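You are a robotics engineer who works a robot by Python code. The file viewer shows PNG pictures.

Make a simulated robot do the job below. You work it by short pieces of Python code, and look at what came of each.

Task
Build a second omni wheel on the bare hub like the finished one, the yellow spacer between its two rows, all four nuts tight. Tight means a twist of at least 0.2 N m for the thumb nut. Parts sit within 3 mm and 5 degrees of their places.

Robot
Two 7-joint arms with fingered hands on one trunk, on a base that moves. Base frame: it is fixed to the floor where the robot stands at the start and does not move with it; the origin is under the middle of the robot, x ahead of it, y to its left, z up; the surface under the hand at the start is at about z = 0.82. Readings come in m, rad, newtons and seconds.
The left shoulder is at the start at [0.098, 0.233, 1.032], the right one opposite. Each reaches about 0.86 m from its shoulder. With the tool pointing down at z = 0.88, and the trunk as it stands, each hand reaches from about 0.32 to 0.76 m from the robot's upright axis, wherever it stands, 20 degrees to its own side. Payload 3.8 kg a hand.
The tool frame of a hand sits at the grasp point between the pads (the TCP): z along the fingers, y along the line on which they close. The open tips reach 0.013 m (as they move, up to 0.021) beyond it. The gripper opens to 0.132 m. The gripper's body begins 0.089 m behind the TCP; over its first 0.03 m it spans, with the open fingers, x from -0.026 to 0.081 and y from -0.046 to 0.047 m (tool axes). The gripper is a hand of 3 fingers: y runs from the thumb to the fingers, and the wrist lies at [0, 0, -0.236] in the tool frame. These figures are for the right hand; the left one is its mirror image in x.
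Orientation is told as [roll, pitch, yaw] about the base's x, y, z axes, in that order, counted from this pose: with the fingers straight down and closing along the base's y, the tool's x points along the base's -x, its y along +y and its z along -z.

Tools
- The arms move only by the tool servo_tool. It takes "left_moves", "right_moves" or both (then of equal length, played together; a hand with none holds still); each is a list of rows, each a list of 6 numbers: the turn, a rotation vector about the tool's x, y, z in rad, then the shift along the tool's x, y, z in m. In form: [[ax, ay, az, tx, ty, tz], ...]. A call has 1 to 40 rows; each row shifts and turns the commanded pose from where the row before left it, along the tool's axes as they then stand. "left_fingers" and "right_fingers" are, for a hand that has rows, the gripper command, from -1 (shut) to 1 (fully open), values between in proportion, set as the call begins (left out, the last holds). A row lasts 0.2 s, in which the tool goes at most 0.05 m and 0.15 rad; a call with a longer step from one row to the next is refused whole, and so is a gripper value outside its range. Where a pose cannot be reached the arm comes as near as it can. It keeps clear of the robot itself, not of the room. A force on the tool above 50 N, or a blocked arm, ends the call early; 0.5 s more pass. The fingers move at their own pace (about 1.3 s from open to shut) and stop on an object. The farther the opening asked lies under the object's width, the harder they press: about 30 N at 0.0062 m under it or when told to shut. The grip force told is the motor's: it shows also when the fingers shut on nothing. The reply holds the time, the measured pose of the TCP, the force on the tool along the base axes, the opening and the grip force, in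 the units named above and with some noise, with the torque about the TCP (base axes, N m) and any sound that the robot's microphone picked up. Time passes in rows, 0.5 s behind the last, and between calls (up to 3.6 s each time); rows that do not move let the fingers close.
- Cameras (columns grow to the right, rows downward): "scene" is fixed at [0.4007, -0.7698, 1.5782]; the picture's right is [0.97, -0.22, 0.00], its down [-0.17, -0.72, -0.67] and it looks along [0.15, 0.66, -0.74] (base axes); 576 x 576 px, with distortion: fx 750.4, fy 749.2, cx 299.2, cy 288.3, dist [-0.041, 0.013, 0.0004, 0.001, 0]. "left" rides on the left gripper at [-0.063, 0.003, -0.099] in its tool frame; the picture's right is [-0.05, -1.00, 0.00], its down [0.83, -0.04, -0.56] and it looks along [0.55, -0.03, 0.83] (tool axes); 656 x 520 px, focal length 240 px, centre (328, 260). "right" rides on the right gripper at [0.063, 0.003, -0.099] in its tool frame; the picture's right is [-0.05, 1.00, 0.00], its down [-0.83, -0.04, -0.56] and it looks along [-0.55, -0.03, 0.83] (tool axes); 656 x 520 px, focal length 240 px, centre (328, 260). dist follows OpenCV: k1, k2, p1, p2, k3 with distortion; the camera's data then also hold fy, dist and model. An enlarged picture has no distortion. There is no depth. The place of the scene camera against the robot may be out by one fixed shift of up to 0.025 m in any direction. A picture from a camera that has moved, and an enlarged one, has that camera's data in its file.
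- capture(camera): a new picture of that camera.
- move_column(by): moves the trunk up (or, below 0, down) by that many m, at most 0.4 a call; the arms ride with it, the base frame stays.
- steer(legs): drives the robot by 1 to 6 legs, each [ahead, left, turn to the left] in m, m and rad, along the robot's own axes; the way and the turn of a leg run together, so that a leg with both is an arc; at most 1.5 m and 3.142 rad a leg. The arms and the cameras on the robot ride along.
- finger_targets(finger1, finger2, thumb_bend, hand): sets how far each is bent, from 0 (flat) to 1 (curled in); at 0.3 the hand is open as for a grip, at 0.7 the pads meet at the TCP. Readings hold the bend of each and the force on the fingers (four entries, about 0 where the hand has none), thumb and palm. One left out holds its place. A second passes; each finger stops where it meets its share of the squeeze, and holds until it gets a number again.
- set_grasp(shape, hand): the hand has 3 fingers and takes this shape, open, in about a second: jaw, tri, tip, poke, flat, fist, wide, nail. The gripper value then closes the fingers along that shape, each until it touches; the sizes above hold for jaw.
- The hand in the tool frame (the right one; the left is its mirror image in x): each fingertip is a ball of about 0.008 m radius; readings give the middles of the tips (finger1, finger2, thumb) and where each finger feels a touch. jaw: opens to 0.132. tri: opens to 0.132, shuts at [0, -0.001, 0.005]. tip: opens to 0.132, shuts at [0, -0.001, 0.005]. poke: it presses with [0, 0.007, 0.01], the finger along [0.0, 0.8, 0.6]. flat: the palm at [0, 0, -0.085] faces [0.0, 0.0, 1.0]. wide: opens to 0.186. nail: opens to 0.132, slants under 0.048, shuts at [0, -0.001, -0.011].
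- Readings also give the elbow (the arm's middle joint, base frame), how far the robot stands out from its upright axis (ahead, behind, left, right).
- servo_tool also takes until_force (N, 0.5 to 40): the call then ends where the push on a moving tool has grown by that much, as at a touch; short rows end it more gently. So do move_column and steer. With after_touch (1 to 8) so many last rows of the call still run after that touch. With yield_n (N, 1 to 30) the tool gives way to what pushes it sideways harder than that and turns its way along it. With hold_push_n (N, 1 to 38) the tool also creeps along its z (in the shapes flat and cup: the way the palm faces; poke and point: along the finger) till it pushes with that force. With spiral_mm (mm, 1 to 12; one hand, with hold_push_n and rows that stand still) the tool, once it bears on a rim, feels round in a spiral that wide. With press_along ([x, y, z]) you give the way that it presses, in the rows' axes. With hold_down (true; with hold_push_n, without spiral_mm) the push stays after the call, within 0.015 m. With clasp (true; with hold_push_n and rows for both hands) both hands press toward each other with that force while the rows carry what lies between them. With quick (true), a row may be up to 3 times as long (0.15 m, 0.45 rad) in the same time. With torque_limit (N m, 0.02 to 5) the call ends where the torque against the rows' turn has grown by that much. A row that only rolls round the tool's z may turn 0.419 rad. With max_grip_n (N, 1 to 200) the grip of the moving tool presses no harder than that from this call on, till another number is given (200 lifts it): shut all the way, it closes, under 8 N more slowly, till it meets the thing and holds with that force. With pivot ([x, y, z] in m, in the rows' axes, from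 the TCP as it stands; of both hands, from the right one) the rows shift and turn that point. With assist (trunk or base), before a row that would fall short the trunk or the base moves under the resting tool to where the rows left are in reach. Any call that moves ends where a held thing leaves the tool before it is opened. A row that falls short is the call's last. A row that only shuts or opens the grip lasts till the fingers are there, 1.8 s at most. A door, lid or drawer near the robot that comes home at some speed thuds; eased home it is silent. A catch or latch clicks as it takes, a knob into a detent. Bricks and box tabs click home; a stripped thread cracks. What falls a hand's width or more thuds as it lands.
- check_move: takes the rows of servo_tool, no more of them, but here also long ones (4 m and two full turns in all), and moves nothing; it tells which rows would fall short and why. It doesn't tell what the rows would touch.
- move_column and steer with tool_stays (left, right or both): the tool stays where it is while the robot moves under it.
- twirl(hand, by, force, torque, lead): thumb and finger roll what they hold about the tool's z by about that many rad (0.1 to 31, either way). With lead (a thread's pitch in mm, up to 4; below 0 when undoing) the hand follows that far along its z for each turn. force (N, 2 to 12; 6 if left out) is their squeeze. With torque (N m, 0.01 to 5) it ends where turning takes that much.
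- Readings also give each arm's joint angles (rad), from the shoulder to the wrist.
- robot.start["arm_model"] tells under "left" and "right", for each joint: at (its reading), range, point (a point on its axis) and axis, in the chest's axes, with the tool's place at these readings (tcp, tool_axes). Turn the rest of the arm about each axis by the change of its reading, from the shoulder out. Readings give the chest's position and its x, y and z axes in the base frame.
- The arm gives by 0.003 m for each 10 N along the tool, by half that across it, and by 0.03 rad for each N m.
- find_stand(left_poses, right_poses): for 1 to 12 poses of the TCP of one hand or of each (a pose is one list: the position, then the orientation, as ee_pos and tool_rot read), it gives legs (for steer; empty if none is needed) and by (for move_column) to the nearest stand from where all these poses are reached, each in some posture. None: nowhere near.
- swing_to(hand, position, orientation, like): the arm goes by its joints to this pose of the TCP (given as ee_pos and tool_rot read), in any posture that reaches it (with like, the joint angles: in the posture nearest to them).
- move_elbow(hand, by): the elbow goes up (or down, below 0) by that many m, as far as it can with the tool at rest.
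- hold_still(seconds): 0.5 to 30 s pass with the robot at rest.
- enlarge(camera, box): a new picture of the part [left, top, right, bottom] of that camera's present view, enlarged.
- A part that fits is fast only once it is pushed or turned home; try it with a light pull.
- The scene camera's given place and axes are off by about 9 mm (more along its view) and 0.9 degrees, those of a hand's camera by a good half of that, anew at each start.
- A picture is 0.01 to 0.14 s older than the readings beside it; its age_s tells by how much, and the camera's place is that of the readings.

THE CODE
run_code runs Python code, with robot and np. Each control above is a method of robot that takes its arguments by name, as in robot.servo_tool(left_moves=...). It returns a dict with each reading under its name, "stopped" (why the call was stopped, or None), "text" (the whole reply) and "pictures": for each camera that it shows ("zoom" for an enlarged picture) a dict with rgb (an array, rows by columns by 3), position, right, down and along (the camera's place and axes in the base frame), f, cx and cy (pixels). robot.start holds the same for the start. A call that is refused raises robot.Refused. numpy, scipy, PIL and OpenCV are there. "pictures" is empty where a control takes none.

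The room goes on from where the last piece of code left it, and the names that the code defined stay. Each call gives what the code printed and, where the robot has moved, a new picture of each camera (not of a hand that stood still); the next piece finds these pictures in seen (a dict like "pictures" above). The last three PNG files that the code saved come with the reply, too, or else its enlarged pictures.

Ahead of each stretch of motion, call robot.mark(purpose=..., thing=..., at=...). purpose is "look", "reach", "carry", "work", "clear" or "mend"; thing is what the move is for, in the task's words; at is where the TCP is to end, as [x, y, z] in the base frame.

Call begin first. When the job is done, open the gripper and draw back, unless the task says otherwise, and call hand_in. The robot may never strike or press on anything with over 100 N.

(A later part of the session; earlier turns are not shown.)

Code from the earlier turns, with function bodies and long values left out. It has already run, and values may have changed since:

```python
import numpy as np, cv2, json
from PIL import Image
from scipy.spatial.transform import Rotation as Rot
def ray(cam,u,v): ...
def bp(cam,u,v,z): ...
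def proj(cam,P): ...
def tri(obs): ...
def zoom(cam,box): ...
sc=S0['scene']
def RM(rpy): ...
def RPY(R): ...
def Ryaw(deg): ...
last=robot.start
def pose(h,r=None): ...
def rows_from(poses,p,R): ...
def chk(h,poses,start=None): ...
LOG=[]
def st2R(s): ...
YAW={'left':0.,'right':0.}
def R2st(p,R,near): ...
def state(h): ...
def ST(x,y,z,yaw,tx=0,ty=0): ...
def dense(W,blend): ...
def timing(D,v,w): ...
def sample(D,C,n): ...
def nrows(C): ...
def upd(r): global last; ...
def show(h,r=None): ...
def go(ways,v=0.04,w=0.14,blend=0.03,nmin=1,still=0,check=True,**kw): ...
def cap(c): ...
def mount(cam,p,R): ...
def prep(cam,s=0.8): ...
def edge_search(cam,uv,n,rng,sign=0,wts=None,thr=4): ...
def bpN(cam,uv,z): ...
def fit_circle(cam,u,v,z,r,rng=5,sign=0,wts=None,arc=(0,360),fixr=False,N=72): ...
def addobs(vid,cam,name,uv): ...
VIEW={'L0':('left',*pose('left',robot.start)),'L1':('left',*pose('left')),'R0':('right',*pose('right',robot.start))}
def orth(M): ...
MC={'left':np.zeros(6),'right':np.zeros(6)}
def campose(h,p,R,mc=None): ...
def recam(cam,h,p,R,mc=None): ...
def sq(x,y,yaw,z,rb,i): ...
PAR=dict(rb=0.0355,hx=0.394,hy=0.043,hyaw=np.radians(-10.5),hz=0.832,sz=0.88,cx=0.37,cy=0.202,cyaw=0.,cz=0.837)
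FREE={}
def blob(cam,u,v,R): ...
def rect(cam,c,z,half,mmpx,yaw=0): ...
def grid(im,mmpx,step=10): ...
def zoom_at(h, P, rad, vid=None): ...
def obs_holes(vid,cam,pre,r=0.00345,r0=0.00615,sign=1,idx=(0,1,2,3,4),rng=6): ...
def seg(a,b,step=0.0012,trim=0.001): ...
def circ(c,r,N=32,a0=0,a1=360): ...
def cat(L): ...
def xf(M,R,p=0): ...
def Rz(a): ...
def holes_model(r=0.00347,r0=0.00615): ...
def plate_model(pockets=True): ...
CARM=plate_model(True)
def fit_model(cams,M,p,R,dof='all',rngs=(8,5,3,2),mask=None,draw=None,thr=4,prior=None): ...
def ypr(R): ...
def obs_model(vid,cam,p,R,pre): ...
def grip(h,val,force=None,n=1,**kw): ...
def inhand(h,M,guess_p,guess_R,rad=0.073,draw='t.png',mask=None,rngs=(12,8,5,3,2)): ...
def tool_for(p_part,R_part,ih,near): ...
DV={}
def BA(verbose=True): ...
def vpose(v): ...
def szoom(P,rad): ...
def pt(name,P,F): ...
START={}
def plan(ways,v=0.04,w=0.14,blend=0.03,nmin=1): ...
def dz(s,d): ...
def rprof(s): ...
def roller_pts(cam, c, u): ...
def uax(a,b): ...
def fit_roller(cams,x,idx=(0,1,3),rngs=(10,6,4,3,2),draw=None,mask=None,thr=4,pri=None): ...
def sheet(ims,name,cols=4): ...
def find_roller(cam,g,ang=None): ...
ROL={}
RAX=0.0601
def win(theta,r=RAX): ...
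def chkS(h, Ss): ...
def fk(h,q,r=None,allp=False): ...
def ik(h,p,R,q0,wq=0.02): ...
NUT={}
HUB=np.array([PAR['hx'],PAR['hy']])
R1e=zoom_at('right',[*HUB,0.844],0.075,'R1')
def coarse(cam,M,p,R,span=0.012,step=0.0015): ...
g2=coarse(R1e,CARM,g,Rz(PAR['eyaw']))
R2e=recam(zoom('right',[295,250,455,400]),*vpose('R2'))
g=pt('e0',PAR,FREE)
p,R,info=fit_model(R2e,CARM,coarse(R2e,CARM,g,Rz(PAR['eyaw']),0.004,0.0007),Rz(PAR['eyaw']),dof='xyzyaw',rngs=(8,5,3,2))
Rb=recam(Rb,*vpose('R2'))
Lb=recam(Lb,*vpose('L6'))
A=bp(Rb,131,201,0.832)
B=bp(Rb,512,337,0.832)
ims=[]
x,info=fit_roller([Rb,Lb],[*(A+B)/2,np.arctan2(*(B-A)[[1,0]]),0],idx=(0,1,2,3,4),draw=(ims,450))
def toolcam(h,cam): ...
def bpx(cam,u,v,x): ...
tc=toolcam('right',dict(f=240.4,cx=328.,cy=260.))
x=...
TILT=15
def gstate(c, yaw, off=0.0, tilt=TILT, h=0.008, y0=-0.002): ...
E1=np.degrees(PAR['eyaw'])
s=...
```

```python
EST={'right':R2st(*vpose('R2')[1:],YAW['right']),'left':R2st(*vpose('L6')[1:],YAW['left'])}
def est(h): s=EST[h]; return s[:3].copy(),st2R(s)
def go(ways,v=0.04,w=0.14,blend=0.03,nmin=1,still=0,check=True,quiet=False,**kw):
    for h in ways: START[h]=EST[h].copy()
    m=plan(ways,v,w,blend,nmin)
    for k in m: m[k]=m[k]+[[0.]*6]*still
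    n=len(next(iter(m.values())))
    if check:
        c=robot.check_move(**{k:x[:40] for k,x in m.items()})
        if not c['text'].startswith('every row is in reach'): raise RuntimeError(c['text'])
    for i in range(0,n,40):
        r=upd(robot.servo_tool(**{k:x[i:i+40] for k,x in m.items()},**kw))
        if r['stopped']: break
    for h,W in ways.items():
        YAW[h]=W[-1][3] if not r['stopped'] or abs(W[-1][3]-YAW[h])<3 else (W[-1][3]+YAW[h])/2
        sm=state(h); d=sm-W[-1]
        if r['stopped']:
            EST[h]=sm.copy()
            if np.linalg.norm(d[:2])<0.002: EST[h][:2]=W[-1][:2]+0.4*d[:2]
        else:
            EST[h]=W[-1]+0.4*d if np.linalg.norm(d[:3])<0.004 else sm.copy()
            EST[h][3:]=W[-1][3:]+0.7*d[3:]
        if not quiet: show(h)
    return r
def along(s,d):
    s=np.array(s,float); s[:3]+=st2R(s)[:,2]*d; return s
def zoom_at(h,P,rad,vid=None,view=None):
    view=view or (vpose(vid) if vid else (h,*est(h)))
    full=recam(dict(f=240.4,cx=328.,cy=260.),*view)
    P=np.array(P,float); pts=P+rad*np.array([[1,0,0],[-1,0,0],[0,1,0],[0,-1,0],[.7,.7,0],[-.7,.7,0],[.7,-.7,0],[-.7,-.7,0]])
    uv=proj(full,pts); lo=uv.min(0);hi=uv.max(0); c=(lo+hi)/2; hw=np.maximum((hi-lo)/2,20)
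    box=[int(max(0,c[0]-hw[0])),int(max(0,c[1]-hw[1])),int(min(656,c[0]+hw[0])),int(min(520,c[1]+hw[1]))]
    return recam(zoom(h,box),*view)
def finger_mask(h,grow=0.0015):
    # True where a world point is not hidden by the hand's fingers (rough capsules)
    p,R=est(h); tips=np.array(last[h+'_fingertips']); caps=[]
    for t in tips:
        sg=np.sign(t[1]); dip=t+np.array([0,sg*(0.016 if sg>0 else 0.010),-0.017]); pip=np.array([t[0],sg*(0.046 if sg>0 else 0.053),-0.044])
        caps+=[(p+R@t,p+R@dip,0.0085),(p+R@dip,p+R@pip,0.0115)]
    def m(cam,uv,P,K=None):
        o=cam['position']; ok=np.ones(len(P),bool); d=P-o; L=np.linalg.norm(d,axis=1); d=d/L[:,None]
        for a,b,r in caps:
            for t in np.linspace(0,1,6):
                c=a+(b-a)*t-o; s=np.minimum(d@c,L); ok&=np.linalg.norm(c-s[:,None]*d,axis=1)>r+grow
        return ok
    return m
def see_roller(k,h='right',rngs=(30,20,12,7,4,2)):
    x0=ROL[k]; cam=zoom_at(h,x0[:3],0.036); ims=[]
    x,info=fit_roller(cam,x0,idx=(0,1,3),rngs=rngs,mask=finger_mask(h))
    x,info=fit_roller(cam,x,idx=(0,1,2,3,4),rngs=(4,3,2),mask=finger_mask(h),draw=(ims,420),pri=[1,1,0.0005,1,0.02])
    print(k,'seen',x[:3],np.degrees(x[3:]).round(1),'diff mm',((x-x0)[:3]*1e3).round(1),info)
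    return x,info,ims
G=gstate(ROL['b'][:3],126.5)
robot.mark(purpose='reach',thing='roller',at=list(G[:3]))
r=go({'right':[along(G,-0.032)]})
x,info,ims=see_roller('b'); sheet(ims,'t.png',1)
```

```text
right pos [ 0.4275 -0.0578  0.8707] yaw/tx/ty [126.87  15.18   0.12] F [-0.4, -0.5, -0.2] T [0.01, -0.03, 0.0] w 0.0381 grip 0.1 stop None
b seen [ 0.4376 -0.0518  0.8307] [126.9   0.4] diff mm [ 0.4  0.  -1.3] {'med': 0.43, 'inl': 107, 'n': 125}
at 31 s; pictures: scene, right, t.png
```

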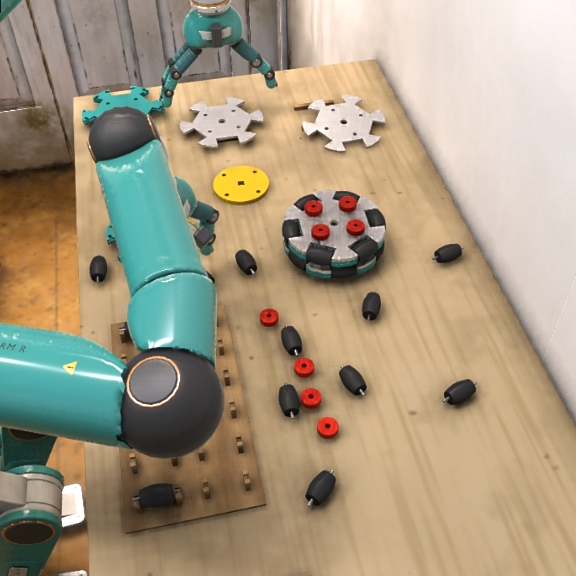

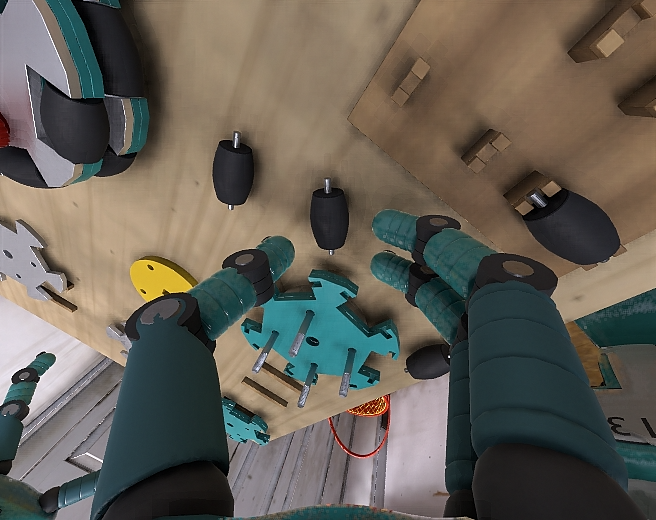

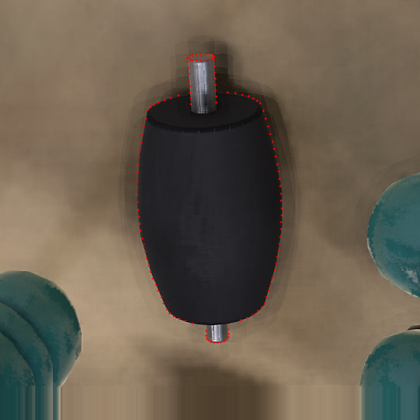

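```python
NV=[3]
def calib_view(h,pre='e',M=None,span=0.003):
    vid='%s%02d'%(h[0].upper(),NV[0]); NV[0]+=1; VIEW[vid]=(h,*est(h))
    g=pt(pre+'0',PAR,FREE); cam=zoom_at(h,g,0.072); M=M or CARM; Rg=Rz(PAR[pre+'yaw'])
    p,R,info=fit_model(cam,M,coarse(cam,M,g,Rg,span,0.0006),Rg,dof='xyzyaw',rngs=(8,5,3),mask=finger_mask(h))
    p,R,info=fit_model(cam,M,p,R,rngs=(3,2),mask=finger_mask(h)); print(vid,(p-g)*1e3,ypr(R),info)
    if info['med']<0.5 and info['inl']>150: obs_model(vid,cam,p,R,pre)
    return vid
vid=calib_view('right'); s=BA(False); print(MC['right']*1e3,DV[vid]*1e3)
EST['right']=R2st(*vpose(vid)[1:],YAW['right'])
x,info,ims=see_roller('b')
G=gstate([x[0],x[1],0.832],np.degrees(x[3]))
r=go({'right':[G]},v=0.012)
r=grip('right',-1,8)
```

```text
R03 [ 0.2972 -0.1305 -0.6065] [  0.27   0.13 -11.01] {'med': 0.18, 'inl': 437, 'n': 485}
[-0.834  -1.5058  1.757   5.2174  2.0512  7.9148] [-0.126   0.1418  0.2129 -0.4839  0.09   -0.4573]
b seen [ 0.4375 -0.0511  0.8311] [126.9   0.5] diff mm [ 0.3  0.7 -0.8] {'med': 0.41, 'inl': 107, 'n': 128}
right pos [ 0.4353 -0.0549  0.8404] yaw/tx/ty [126.77  15.18   0.23] F [0.5, 0.3, 2.7] T [-0.07, 0.05, 0.01] w 0.0382 grip 0.1 stop None
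right pos [ 0.4348 -0.0527  0.8396] yaw/tx/ty [126.75  15.07   0.12] F [-0.6, 0.0, -0.4] T [0.01, -0.01, -0.03] w 0.0183 grip 5.6 stop None
  tips [[0.0121, 0.0152, 0.005], [-0.0119, 0.0129, 0.0064], [-0.0002, -0.0218, 0.0037]] ff [0.1, 1.2, 0.0, 0.0, 1.0, 0.0] touch [None, [-0.0096, 0.0069, 0.007], [0.0008, -0.0155, 0.006]]
at 34 s; pictures: scene, right, 161_zoom.png, 162_zoom.png
```

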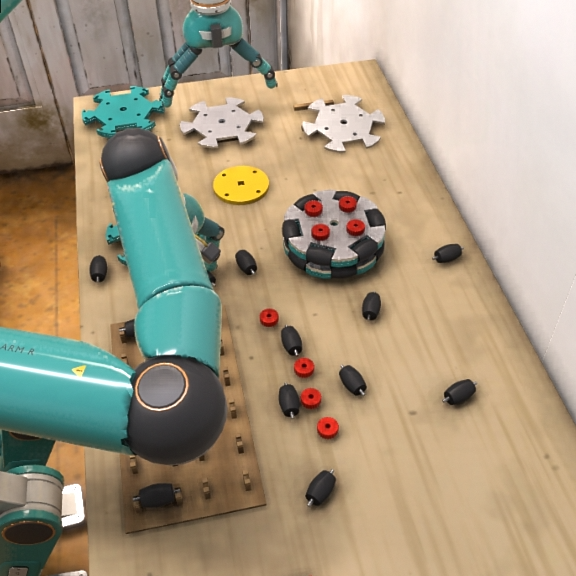

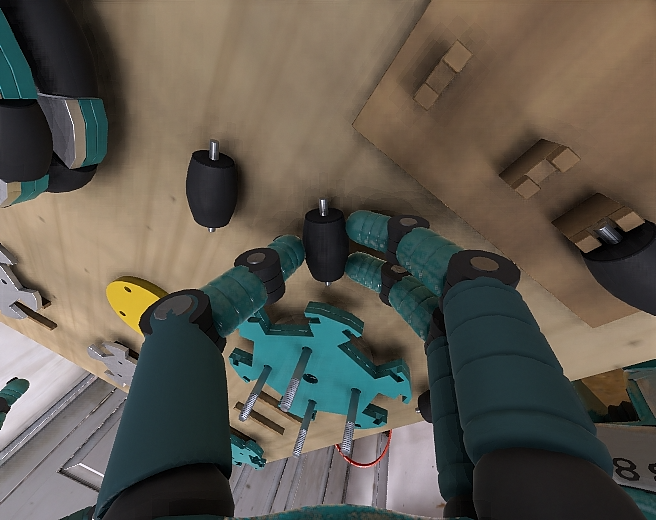

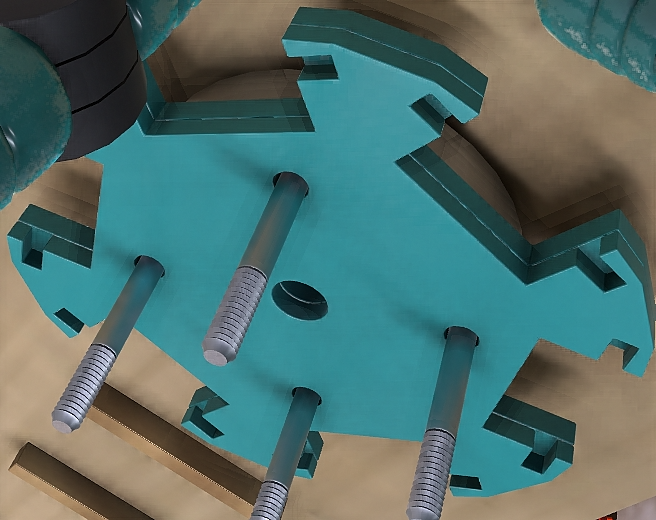

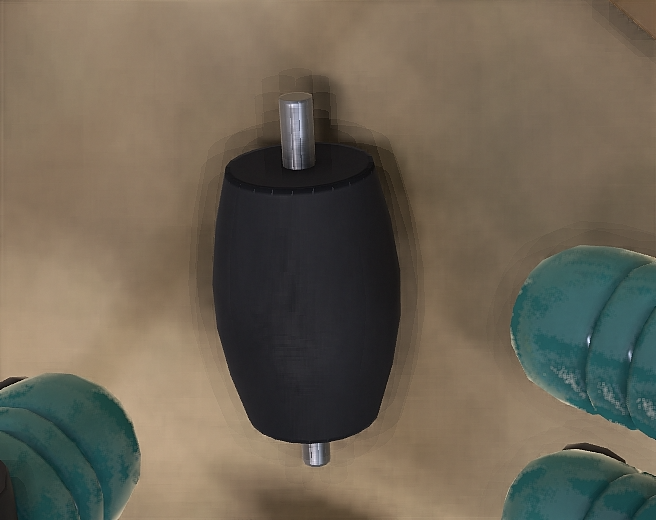

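```python
r=upd(robot.hold_still(seconds=0.5)); show('right'); print(r['right_fingertips'],r['right_finger forces'],r.get('right_touch'),r['right_bend'])
def held_roller(h='right',guess=(0,-0.003,0.009),draw=True,rngs=(25,15,8,4)):
    p,R=est(h); c=p+R@np.array(guess); u=-R[:,0]
    cam=zoom_at(h,c,0.032); ims=[]
    x0=np.array([*c,np.arctan2(u[1],u[0]),np.arcsin(u[2])])
    x,info=fit_roller(cam,x0,idx=(0,1,3),rngs=rngs,mask=finger_mask(h,0.0005))
    x,info=fit_roller(cam,x,idx=(0,1,2,3,4),rngs=(6,4,3,2),mask=finger_mask(h,0.0005),draw=(ims,500),pri=[1,1,0.001,1,0.03])
    ct=R.T@(x[:3]-p); ut=R.T@uax(x[3],x[4]); print('in hand mm',(ct*1e3).round(1),'axis',ut.round(3),info)
    return ct,ut,ims,cam
ct,ut,ims,cam=held_roller(); sheet(ims,'t.png',1)
```

```text
right pos [ 0.435  -0.0527  0.8396] yaw/tx/ty [126.54  15.13   0.23] F [-0.2, 0.8, 0.4] T [0.05, 0.0, -0.01] w 0.0178 grip 6.2 stop None
[[0.0122, 0.013, 0.0048], [-0.0118, 0.0127, 0.0047], [0.0006, -0.0207, 0.0043]] [2.5, 2.2, 0.1, 0.1, 4.8, 0.0] [[0.0107, 0.0068, 0.0059], [-0.0096, 0.0073, 0.0056], [0.0002, -0.0139, 0.0054]] [0.67, 0.67, 0.63]
in hand mm [-0.1 -3.   9.2] axis [-1.     0.011 -0.022] {'med': 0.31, 'inl': 71, 'n': 88}
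at 35 s; pictures: scene, t.png
```

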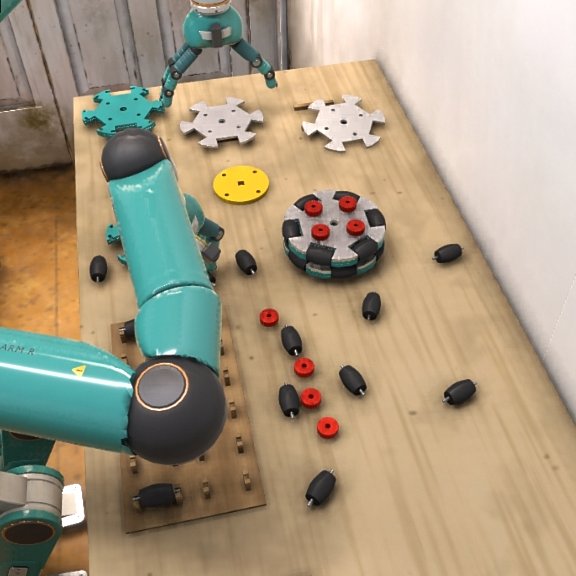

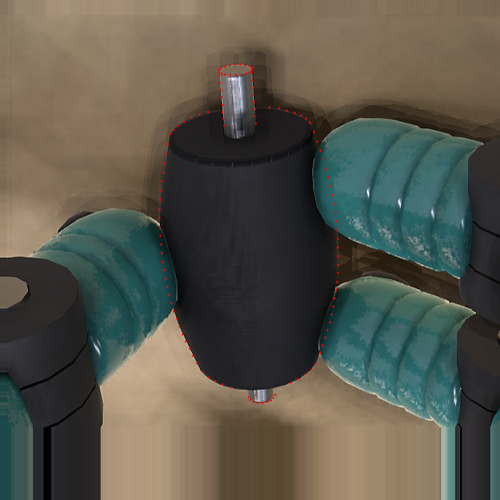

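```python
WHEEL=bp(recam(sc,*VIEW['S']),334,222.5,0.872); print(WHEEL)
TOP=[0.844]; PLACED={}; LOOSE=set(ROL)
def hand_spheres(h,held=None,tips=None):
    tips=np.array(tips if tips is not None else last[h+'_fingertips']); S=[]
    for t in tips:
        sg=np.sign(t[1]); ex=max(0,abs(t[1])-0.025)
        dip=np.array([t[0],sg*max(abs(t[1])+0.005,0.0365-0.55*max(0,0.025-abs(t[1]))),-0.014]); pip=np.array([t[0],sg*((0.048 if sg>0 else 0.055)+0.4*ex),-0.044]); base=np.array([t[0],sg*0.035,-0.095])
        for a,b,r0,r1 in((t,dip,0.008,0.0095),(dip,pip,0.0095,0.011),(pip,base,0.011,0.012)):
            for k in np.linspace(0,1,6): S.append([*(a+(b-a)*k),r0+(r1-r0)*k])
    sx=1 if h=='right' else -1
    S+=[[sx*0.065,0,-0.10,0.022],[0,0,-0.125,0.045]]
    n=len(S)
    if held is not None:
        for s in (-0.008,0,0.008): S.append([*(np.array(held)+[s,0,0]),0.012])
        for s in (-0.023,0.023): S.append([*(np.array(held)+[s,0,0]),0.002])
    return np.array(S),n
def clearance(h,W,held=None,skip=(),tips=None,blend=0.03,s0=None):
    S,n=hand_spheres(h,held,tips); D=dense([EST[h] if s0 is None else s0]+list(W),blend); C=timing(D,0.003,0.03)
    out={}
    def cyl(P,c,r,ztop):
        dr=np.linalg.norm(P[:,:2]-c[:2],axis=1)-r; dz_=P[:,2]-ztop
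        return np.where((dr>0)&(dz_>0),np.hypot(dr,dz_),np.maximum(dr,dz_))
    for u in np.linspace(0,C[-1],int(C[-1])+2):
        s=np.array([np.interp(u,C,D[:,j]) for j in range(6)]); P=S[:,:3]@st2R(s).T+s[:3]; r=S[:,3]
        d={'table':(P[:n,2]-0.82-r[:n]).min(),'wheel':min((cyl(P,WHEEL,0.073,0.877)-r).min(),(cyl(P,WHEEL,0.047,0.885)-r).min()),'plate':(cyl(P[:n],HUB,0.046,TOP[0])-r[:n]).min()}
        d['stud']=min((cyl(P,pt('s%d'%i,PAR,FREE),0.003,PAR['sz'])-r).min() for i in (1,2,3,4))
        for k in list(LOOSE)+list(PLACED):
            if k in skip: continue
            x=PLACED.get(k,ROL[k]); u_=uax(x[3],0); t=np.clip((P-x[:3])@u_,-0.01,0.01); d['r'+k]=(np.linalg.norm(P-x[:3]-t[:,None]*u_,axis=1)-0.012-r).min()
        for k,c in NUT.items():
            if k not in skip: d[k]=(cyl(P,c,0.0125,c[2]+0.001)-r).min()
        for k,v in d.items(): out[k]=min(out.get(k,1),v)
    return {k:round(float(v*1e3),1) for k,v in out.items() if v<0.012}
def place_state(th,z,ct,ut,yaw,centre=None,tilt=TILT):
    # tool state that puts the held roller level in window th
    c=np.array([*(np.array(centre if centre is not None else [PAR['ex'],PAR['ey']])+RAX*np.array([np.cos(np.radians(th)),np.sin(np.radians(th))])),z])
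    Rn=st2R(ST(0,0,0,yaw,tilt)); ut=ut*np.sign(-ut[0]); want=-Rn[:,0]; have=Rn@ut
    R=Rot.from_rotvec(np.cross(have,want)).as_matrix()@Rn
    return R2st(c-R@ct,R,np.radians(yaw))
E1=np.degrees(PAR['eyaw']); th=E1+270
Pl=place_state(th,0.841,ct,ut,th-90); hov=along(Pl,-0.02)
W=[dz(EST['right'],0.04),dz(hov,0.012),hov]
print(Pl,clearance('right',W+[Pl],held=ct,skip='b'))
robot.mark(purpose='carry',thing='roller',at=list(Pl[:3]))
r=go({'right':W},v=0.03,blend=0.02); print(r['right_finger forces'])
ct,ut,ims,cam=held_roller(guess=ct,rngs=(8,4)); sheet(ims,'t.png',1)
```

```text
[ 0.6279 -0.0295  0.872 ]
[ 0.375  -0.0193  0.8491  2.9351  0.2619  0.0183] {'table': 3.7, 'plate': -1.7, 'stud': 11.7}
right pos [ 0.3733 -0.0241  0.8683] yaw/tx/ty [168.2   14.84   0.7 ] F [-0.1, 0.1, 0.4] T [-0.01, 0.0, -0.03] w 0.0177 grip 8.3 stop None
[3.6, 3.1, 0.1, 0.1, 6.5, 0.1]
in hand mm [-0.2 -3.1  9.1] axis [-0.999  0.012 -0.038] {'med': 0.35, 'inl': 69, 'n': 92}
at 37 s; pictures: scene, right, t.png
```

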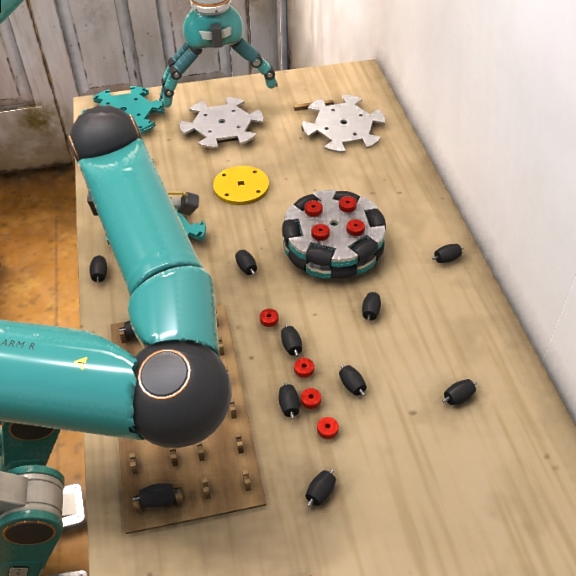

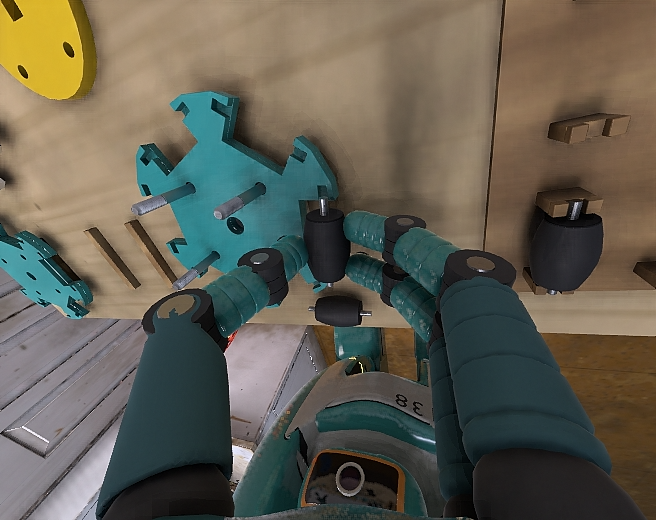

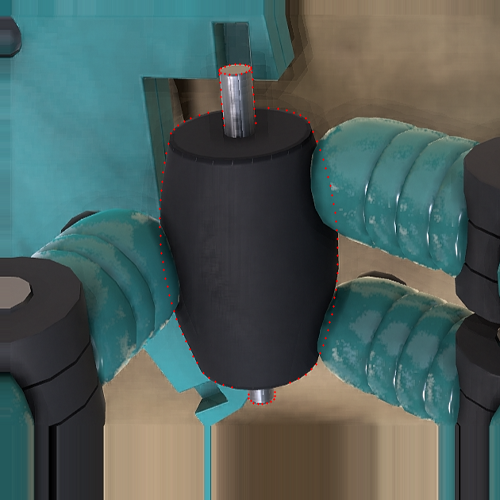

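```python
def occl_mask(h,balls,fing=True):
    fm=finger_mask(h) if fing else None
    def m(cam,uv,P,K=None):
        ok=fm(cam,uv,P) if fm else np.ones(len(P),bool)
        o=cam['position']; d=P-o; L=np.linalg.norm(d,axis=1); d=d/L[:,None]
        for c,r in balls:
            c=c-o; s=np.minimum(d@c,L); ok&=np.linalg.norm(c-s[:,None]*d,axis=1)>r
        return ok
    return m
def balls_now(held=None,top=None):
    B=[]; top=top or TOP[0]
    for i in (1,2,3,4):
        c=pt('s%d'%i,PAR,FREE)
        for z in np.arange(top+0.004,c[2]+0.001,0.003): B.append((np.array([c[0],c[1],z]),0.0035))
    Ls=[(x[:3],uax(x[3],0)) for x in PLACED.values() if x[2]>top-0.01]
    if held is not None:
        p,R=est('right'); Ls.append((p+R@held,R[:,0]))
    for c,u in Ls:
        B+=[(c+u*s,0.013) for s in (-0.008,0,0.008)]+[(c+u*s,0.003) for s in (-0.023,0.023)]
    return B
def localize(h,pre='e',M=None,held=None,add=False,draw=None,span=0.0024,fing='right'):
    g=pt(pre+'0',PAR,FREE); M=M or CARM; Rg=Rz(PAR[pre+'yaw']); cam=zoom_at(h,g,0.068); mk=occl_mask(fing,balls_now(held,g[2]))
    P=xf(M,Rg,g)[0]; ok=mk(cam,None,P); Mv=(M[0][ok],M[1][ok])
    p,R,info=fit_model(cam,Mv,coarse(cam,Mv,g,Rg,span,0.0006),Rg,dof='xyzyaw',rngs=(8,5,3))
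    p,R,info=fit_model(cam,Mv,p,R,dof='xyzyaw',rngs=(3,2),draw=draw)
    print(h,'sees plate off by mm',((p-g)*1e3).round(2),'yaw',round(ypr(R)[2]-np.degrees(PAR[pre+'yaw']),2),info)
    if not(info['med']<0.6 and info['inl']>80): print('BAD FIT'); return None
    if add:
        vid='%s%02d'%(h[0].upper(),NV[0]); NV[0]+=1; VIEW[vid]=(h,*est(h))
        p2,R2,_=fit_model(cam,Mv,p,R,rngs=(3,2)); obs_model(vid,cam,p2,R2,pre)
    D=Rg@R.T; pT,RT=est(h); EST[h]=R2st(g+D@(pT-p),D@RT,EST[h][3])
    return cam
localize('right',held=ct,add=True,draw='t.png')
localize('left',held=ct)
p,R=est('right'); c=p+R@ct; u=R@ut
cR=zoom_at('right',c,0.032); cL=zoom_at('left',c,0.034); ims=[]
x,info=fit_roller([cR,cL],[*c,np.arctan2(u[1],u[0]),np.arcsin(u[2])],idx=(0,1,2,3,4),rngs=(8,5,3,2),mask=occl_mask('right',balls_now()),draw=(ims,500)); sheet(ims,'u.png',2)
print((R.T@(x[:3]-p)*1e3).round(2),R.T@uax(x[3],x[4]),info)
```

```text
right sees plate off by mm [-0.53  0.76 -0.65] yaw 0.05 {'med': 0.23, 'inl': 307, 'n': 345}
left sees plate off by mm [-0.02 -0.35 -0.47] yaw -0.19 {'med': 0.37, 'inl': 421, 'n': 491}
[-0.17 -3.2   9.51] [-0.9994  0.0093 -0.0344] {'med': 0.85, 'inl': 81, 'n': 154}
at 37 s; pictures: t.png, u.png
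```

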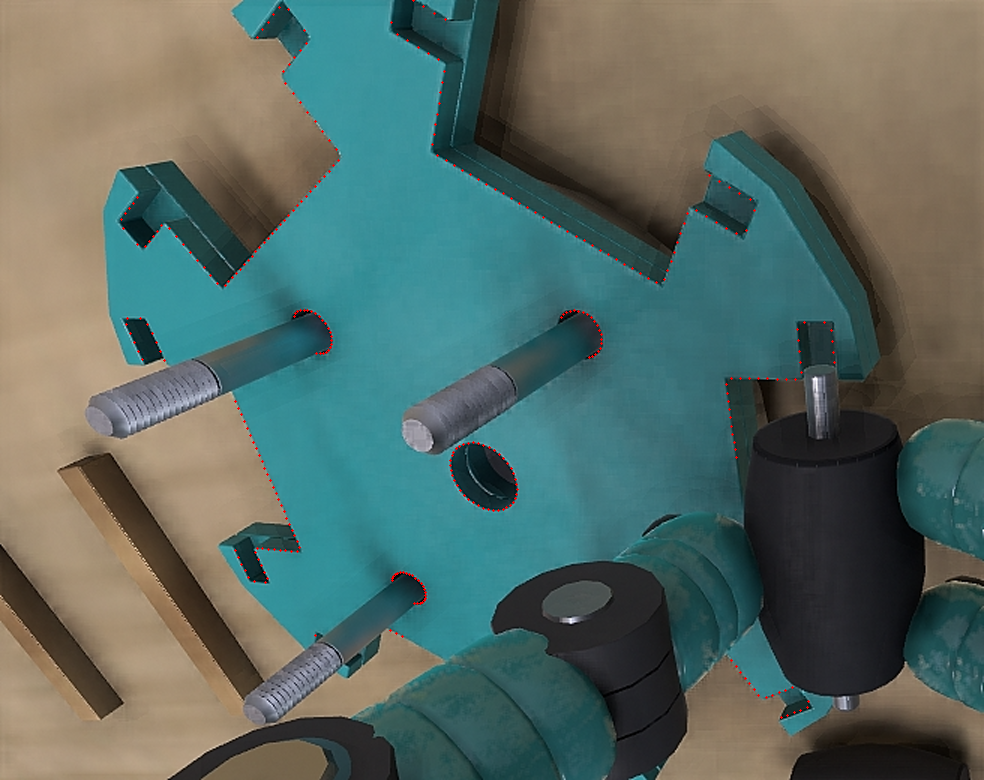

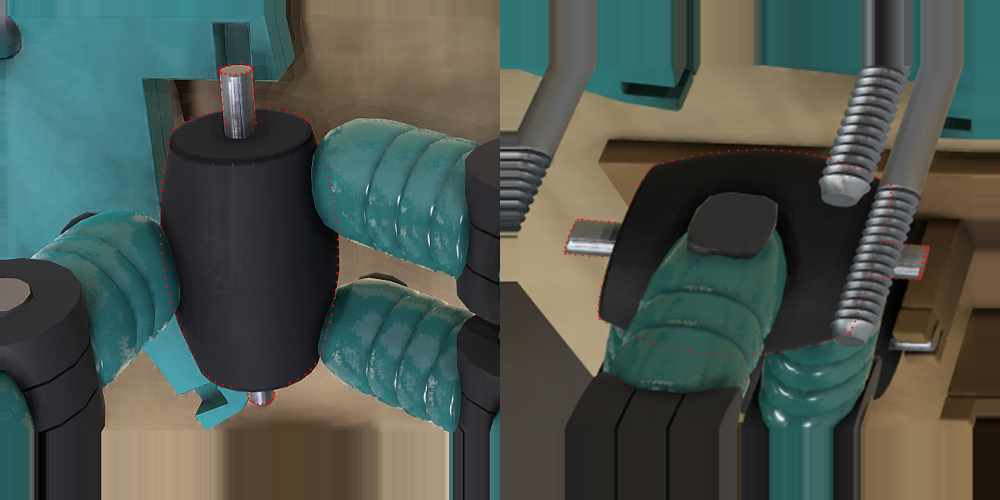

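```python
ct=np.array([-0.0002,-0.0032,0.0094]); ut=np.array([-0.9994,0.01,-0.035])
Pl=place_state(th,0.8418,ct,ut,th-90)
r=go({'right':[dz(Pl,0.009),Pl]},v=0.005,w=0.03,blend=0.003,until_force=3)
print(r['right_fingertips'],r['right_finger forces'],r.get('right_touch'))
cR=zoom_at('right',[*win(th),0.841],0.036); Image.fromarray(cR['rgb']).save('t.png')
```

```text
right pos [ 0.3748 -0.0181  0.8513] yaw/tx/ty [168.21  14.84   1.68] F [-0.7, 0.4, -0.5] T [0.03, -0.04, -0.01] w 0.0181 grip 7.8 stop stopped in row 7 (right hand): the force on the tool changed by as much as was asked; the commanded pose now lies on the row's line, as far along as the tool got
[[0.0122, 0.013, 0.0048], [-0.0118, 0.0127, 0.0047], [0.0002, -0.0197, 0.0043]] [3.7, 3.2, 0.0, 0.1, 7.1, 0.1] [[0.0101, 0.0071, 0.0063], [-0.0103, 0.0074, 0.0054], [0.0004, -0.0161, 0.006]]
at 39 s; pictures: scene, right, t.png
```

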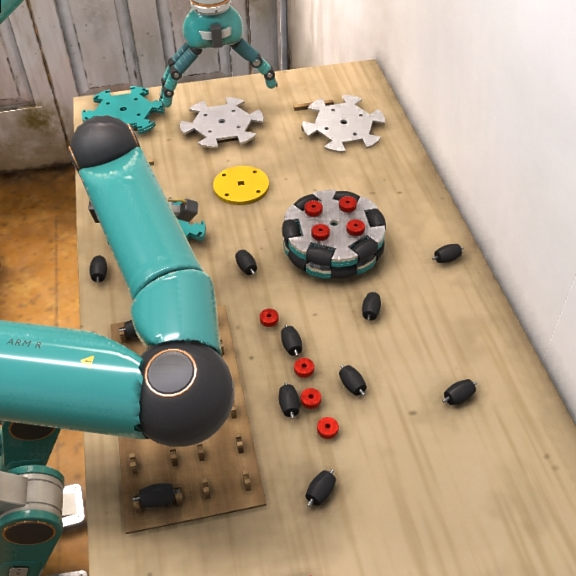

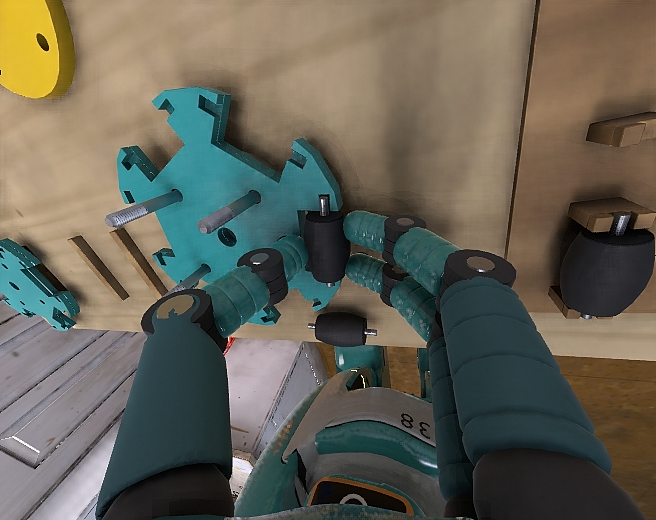

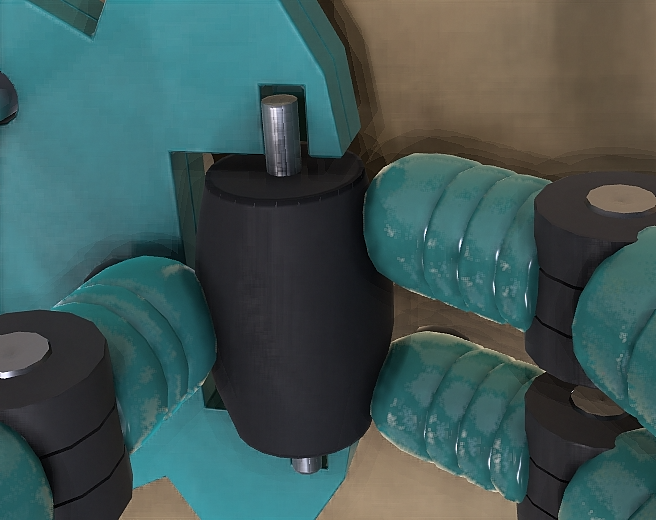

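```python
OPEN=-0.47
def release(k,th,z,centre=None):
    r=grip('right',OPEN)
    c=np.array(centre if centre is not None else [PAR['ex'],PAR['ey']])+RAX*np.array([np.cos(np.radians(th)),np.sin(np.radians(th))])
    LOOSE.discard(k); PLACED[k]=np.array([*c,z,np.radians(th+90),0])
def approach(k,yaw,off,zsafe=0.893,dry=False,via=None):
    G=gstate(ROL[k][:3],yaw,off,y0=-0.0028); pre=along(G,-0.03)
    s0=EST['right']; up=along(s0,-(zsafe-s0[2])/np.cos(np.radians(TILT))) if s0[2]<zsafe else s0.copy()
    over=along(G,-(max(zsafe-0.005,pre[2]+0.008)-G[2])/np.cos(np.radians(TILT)))
    W=[up]+(via or [])+[over,pre]
    cl=clearance('right',W+[G],blend=0.025); print('clearance',cl)
    if dry: return
    if min([v for n,v in cl.items() if n!='plate' and n[1:] not in PLACED and n[1:]!=k]+[9])<0.5: raise RuntimeError('clearance')
    robot.mark(purpose='reach',thing='roller',at=list(G[:3]))
    go({'right':W},blend=0.025)
robot.mark(purpose='clear',thing='roller',at=list(EST['right'][:3]))
release('b',th,0.841)
approach('a',83.9,-0.005,zsafe=0.885)
x,info,ims=see_roller('a'); sheet(ims,'t.png',1)
```

```text
right pos [ 0.3748 -0.0179  0.8513] yaw/tx/ty [168.21  14.84   1.68] F [-0.2, 0.2, -0.6] T [-0.01, 0.0, 0.0] w 0.0357 grip 0.1 stop None
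  tips [[0.0119, 0.0264, 0.0055], [-0.0115, 0.025, 0.0045], [0.0003, -0.0268, 0.0043]] ff [0.1, 0.0, 0.0, 0.0, 0.0, 0.0] touch None
clearance {'table': -1.1, 'plate': 2.0, 'ra': 4.3, 'rb': 5.6}
Traceback (most recent call last):
  File "code39", line 19, in <module>
    approach('a',83.9,-0.005,zsafe=0.885)
    ~~~~~~~~^^^^^^^^^^^^^^^^^^^^^^^^^^^^^
  File "code39", line 14, in approach
    if min([v for n,v in cl.items() if n!='plate' and n[1:] not in PLACED and n[1:]!=k]+[9])<0.5: raise RuntimeError('clearance')
                                                                                                  ^^^^^^^^^^^^^^^^^^^^^^^^^^^^^^^
RuntimeError: clearance
at 40 s; pictures: scene, right
```

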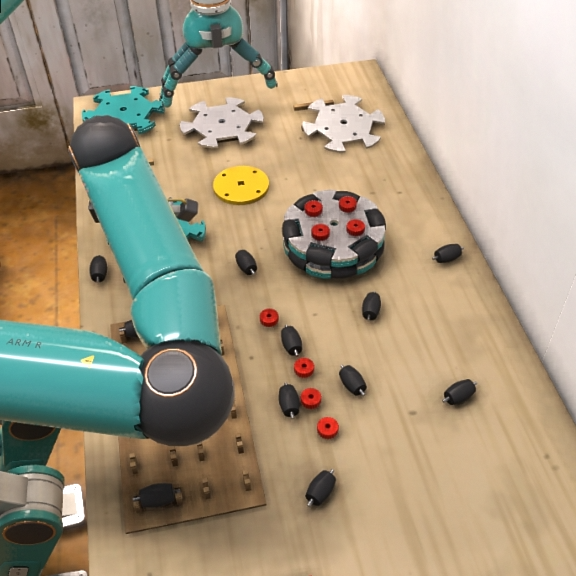

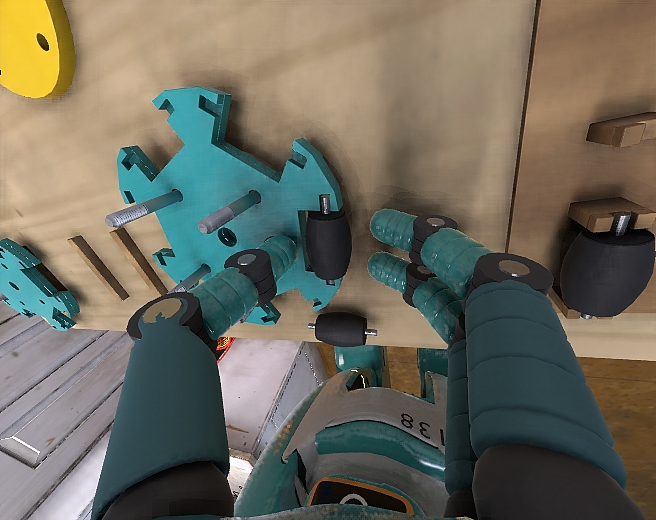

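```python
PT=10; OPEN=-0.5
def gpick(c,yaw,off,tilt=None): return gstate(c,yaw,off,tilt=PT if tilt is None else tilt,h=0.0088,y0=-0.0022)
def approach(k,yaw,off,zsafe=0.893,dry=False,via=None,tilt=None):
    G=gpick(ROL[k][:3],yaw,off,tilt); pre=along(G,-0.03)
    s0=EST['right']; up=along(s0,-(zsafe-s0[2])/np.cos(s0[4])) if s0[2]<zsafe else s0.copy()
    over=along(G,-(max(zsafe-0.005,pre[2]+0.008)-G[2])/np.cos(G[4]))
    W=[up]+(via or [])+[over,pre]
    cl=clearance('right',W+[G],blend=0.025); print('clearance',cl)
    if dry: return
    if min([v for n,v in cl.items() if n!='plate' and n[1:] not in PLACED and n[1:]!=k]+[9])<0.5: raise RuntimeError('clearance')
    robot.mark(purpose='reach',thing='roller',at=list(G[:3]))
    go({'right':W},blend=0.025)
approach('a',83.9,-0.005,zsafe=0.885)
x,info,ims=see_roller('a'); sheet(ims,'t.png',1)
```

```text
clearance {'table': 2.3, 'plate': 2.0, 'ra': 5.0, 'rb': 5.6}
right pos [ 0.2914 -0.0044  0.8714] yaw/tx/ty [83.64 10.26 -0.12] F [0.0, 0.4, 0.8] T [0.0, -0.01, -0.02] w 0.0354 grip 0.1 stop None
a seen [ 0.3035 -0.0017  0.8308] [84.3  0.5] diff mm [ 1.3 -0.4 -1.2] {'med': 0.46, 'inl': 96, 'n': 122}
at 43 s; pictures: scene, right, t.png
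```

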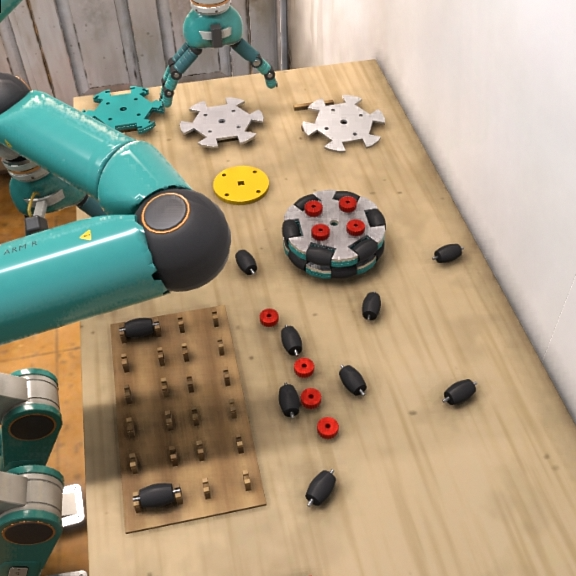

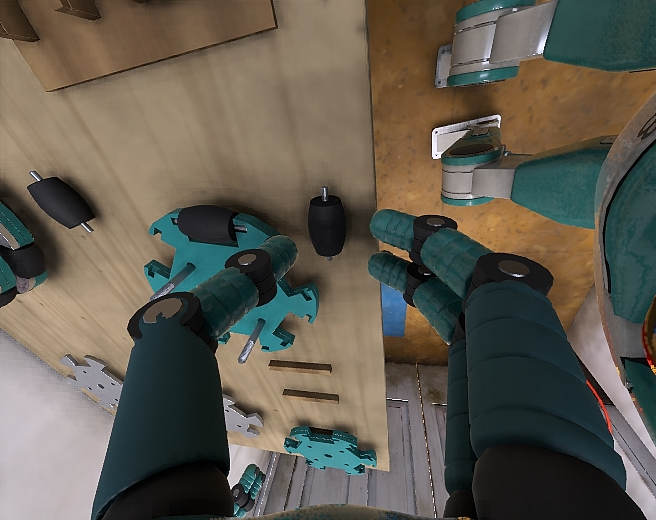

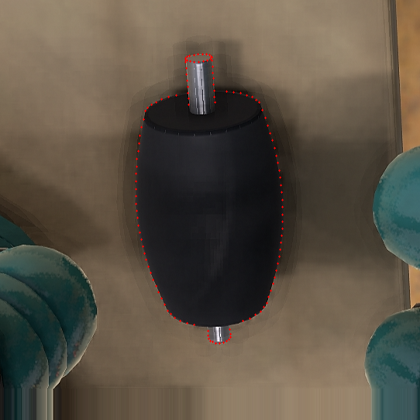

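```python
def see_roller(k,h='right',rngs=(30,20,12,7,4,2)):
    x0=ROL[k]; cam=zoom_at(h,x0[:3],0.036); ims=[]
    x,info=fit_roller(cam,x0,idx=(0,1,3),rngs=rngs,mask=finger_mask(h))
    y,info=fit_roller(cam,x,idx=(0,1,2,3,4),rngs=(4,3,2),mask=finger_mask(h),draw=(ims,420),pri=[1,1,0.0005,1,0.02])
    o=cam['position']; x=y.copy(); x[:3]=o+(y[:3]-o)*0.994
    print(k,'seen',x[:3],np.degrees(x[3:]).round(1),'diff mm',((x-x0)[:3]*1e3).round(1),info)
    return x,info,ims
def pick(k,off,tilt=None,zknown=True):
    x,info,ims=see_roller(k)
    if info['med']>0.8 or info['inl']<55 or np.linalg.norm((x-ROL[k])[:3])>0.006: sheet(ims,'t.png',1); raise RuntimeError('roller not where expected')
    yaw=np.degrees(EST['right'][3]); a=np.degrees(x[3]); a=yaw+(a-yaw+90)%180-90
    c=x[:3].copy(); c[2]=0.5*(c[2]+ROL[k][2]) if zknown else c[2]
    G=gpick(c,a,off,tilt); go({'right':[G]},v=0.012,quiet=True)
    r=grip('right',-1,8,n=3)
    if not(0.012<r['right_width']<0.024): raise RuntimeError('grip')
def carry(k,th,z,yaw,off,zsafe=0.893,via=None,centre=None):
    global CT,UT
    CT,UT,ims,cam=held_roller(guess=(off,-0.003,0.0095))
    Pl=place_state(th,z,CT,UT,yaw,centre); hov=along(Pl,-0.02)
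    s0=EST['right']; up=dz(s0,max(0.03,zsafe-s0[2])); over=along(Pl,-(max(zsafe,hov[2]+0.01)-Pl[2])/np.cos(Pl[4]))
    W=[up]+(via or [])+[over,hov]
    cl=clearance('right',W+[Pl],held=CT,skip=(k,),blend=0.025); print('clearance',cl)
    if min([v for n,v in cl.items() if n not in('plate','table')]+[9])<0.3: raise RuntimeError('clearance')
    robot.mark(purpose='carry',thing='roller',at=list(Pl[:3]))
    go({'right':W},blend=0.025)
localize('right',add=True); s=BA(False); print(MC['right']*1e3)
EST['right']=R2st(*vpose('R%02d'%(NV[0]-1))[1:],EST['right'][3])
pick('a',-0.005)
E1=np.degrees(PAR['eyaw']); th=E1+150
carry('a',th,0.841,th-90,-0.005,zsafe=0.89)
CT,UT,ims,cam=held_roller(guess=CT,rngs=(8,4)); sheet(ims,'t.png',1)
localize('right',held=CT,add=True,draw='u.png')
```

```text
right sees plate off by mm [ 0.87 -0.21 -0.7 ] yaw 0.01 {'med': 0.31, 'inl': 256, 'n': 295}
[-0.7109 -0.981   1.5069  6.0006  1.9453  8.7023]
a seen [ 0.3024 -0.0017  0.8319] [84.3  0.6] diff mm [ 0.3 -0.4 -0.1] {'med': 0.48, 'inl': 99, 'n': 125}
right pos [ 0.2989 -0.0063  0.8399] yaw/tx/ty [84.15 10.14 -0.17] F [-0.2, 0.1, 0.9] T [-0.02, 0.0, -0.06] w 0.017 grip 8.2 stop None
  tips [[0.0118, 0.0142, 0.0051], [-0.0117, 0.0163, 0.0044], [-0.0003, -0.0186, 0.0042]] ff [3.4, 3.0, 0.0, 0.0, 6.6, 0.1] touch [[0.0105, 0.0078, 0.0063], [-0.0109, 0.01, 0.006], [0.0002, -0.0122, 0.0063]]
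in hand mm [-5.6 -1.   8.8] axis [-1.    -0.021  0.001] {'med': 0.27, 'inl': 79, 'n': 90}
clearance {'table': 4.4, 'plate': -2.0, 'stud': 0.9}
right pos [0.3313 0.0845 0.867 ] yaw/tx/ty [50.28 14.84  0.23] F [-0.2, -0.1, -0.3] T [0.01, -0.02, -0.01] w 0.0169 grip 7.7 stop None
in hand mm [-5.7 -0.9  8.9] axis [-1.    -0.02   0.001] {'med': 0.31, 'inl': 79, 'n': 92}
right sees plate off by mm [ 0.11 -0.05  0.58] yaw -0.19 {'med': 0.28, 'inl': 295, 'n': 326}
at 49 s; pictures: scene, right, t.png, u.png
```

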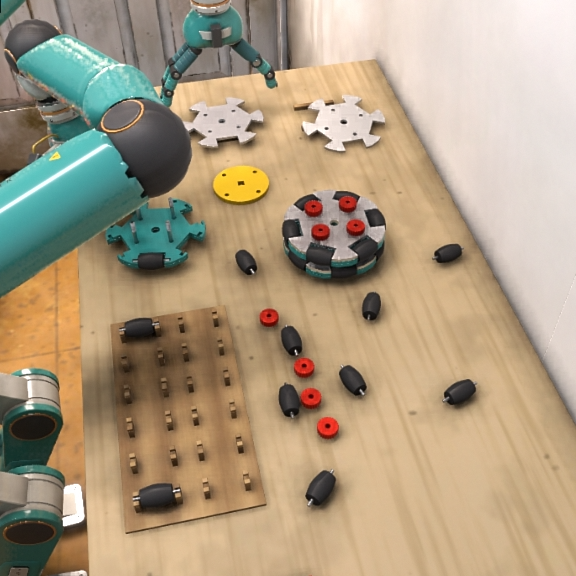

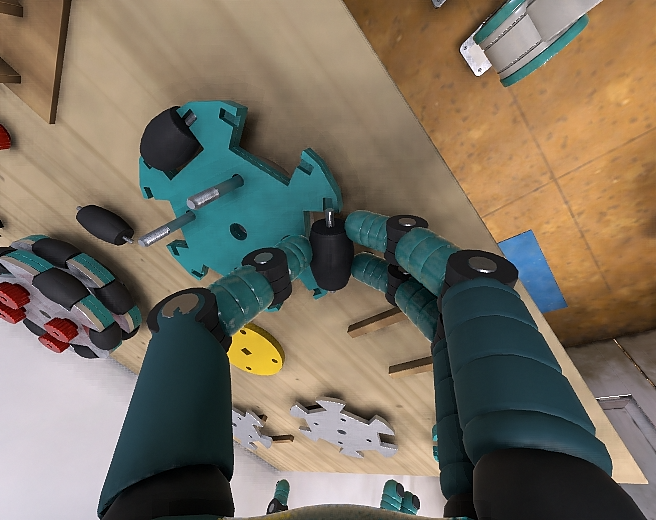

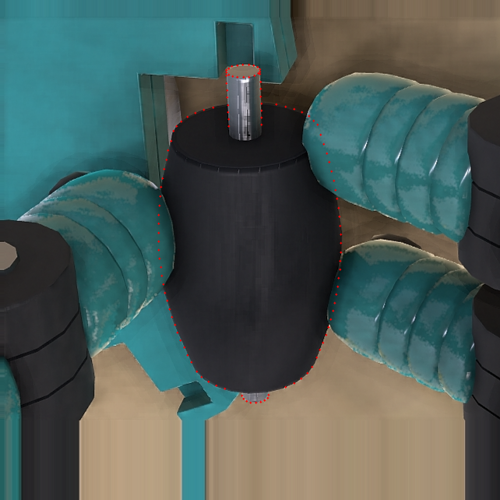

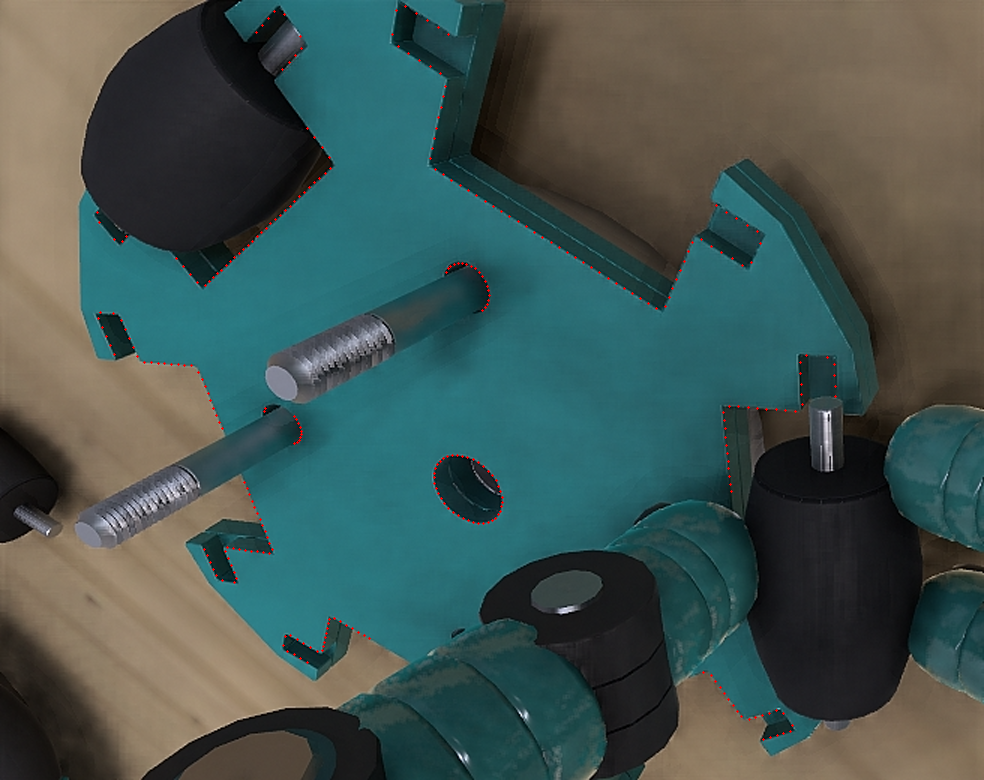

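```python
def insert(k,th,z,yaw,pre='e'):
    global CT,UT
    Pl=place_state(th,z+0.0006,CT,UT,yaw,[PAR[pre+'x'],PAR[pre+'y']])
    r=go({'right':[dz(Pl,0.008),Pl]},v=0.005,w=0.03,blend=0.003,until_force=3)
    print('  ff',r['right_finger forces'],r.get('right_touch'))
    cam=localize('right',pre=pre,held=CT)
    CT,UT,ims,cam=held_roller(guess=CT,rngs=(8,4))
    p,R=est('right'); c=p+R@CT; u=R@UT; er=np.array([np.cos(np.radians(th)),np.sin(np.radians(th)),0]); et=np.array([-er[1],er[0],0])
    d=c-np.array([PAR[pre+'x'],PAR[pre+'y'],z]); e=np.array([d@er-RAX,d@et,d[2]])*1e3
    print('roller off seat (radial, along, up) mm',e.round(2),'skew',round(np.degrees(u@er),1),'pitch',round(np.degrees(u[2]),1))
    return e,ims
e,ims=insert('a',th,0.841,th-90); sheet(ims,'t.png',1)
```

```text
right pos [0.337  0.0827 0.8587] yaw/tx/ty [49.76 14.84  0.64] F [0.2, -0.3, -0.5] T [0.02, 0.0, 0.02] w 0.0169 grip 7.6 stop stopped in row 6 (right hand): the force on the tool changed by as much as was asked; the commanded pose now lies on the row's line, as far along as the tool got
  ff [3.5, 3.0, 0.1, 0.0, 6.4, 0.0] [[0.0094, 0.0079, 0.0063], [-0.0102, 0.0104, 0.0058], [-0.0002, -0.0123, 0.0054]]
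right sees plate off by mm [ 0.42  0.26 -0.73] yaw 0.01 {'med': 0.22, 'inl': 279, 'n': 312}
in hand mm [-5.7 -1.   8.9] axis [-1.    -0.019  0.011] {'med': 0.26, 'inl': 77, 'n': 87}
roller off seat (radial, along, up) mm [ 0.02  0.11 10.  ] skew -0.5 pitch -1.0
at 51 s; pictures: scene, right, t.png
```

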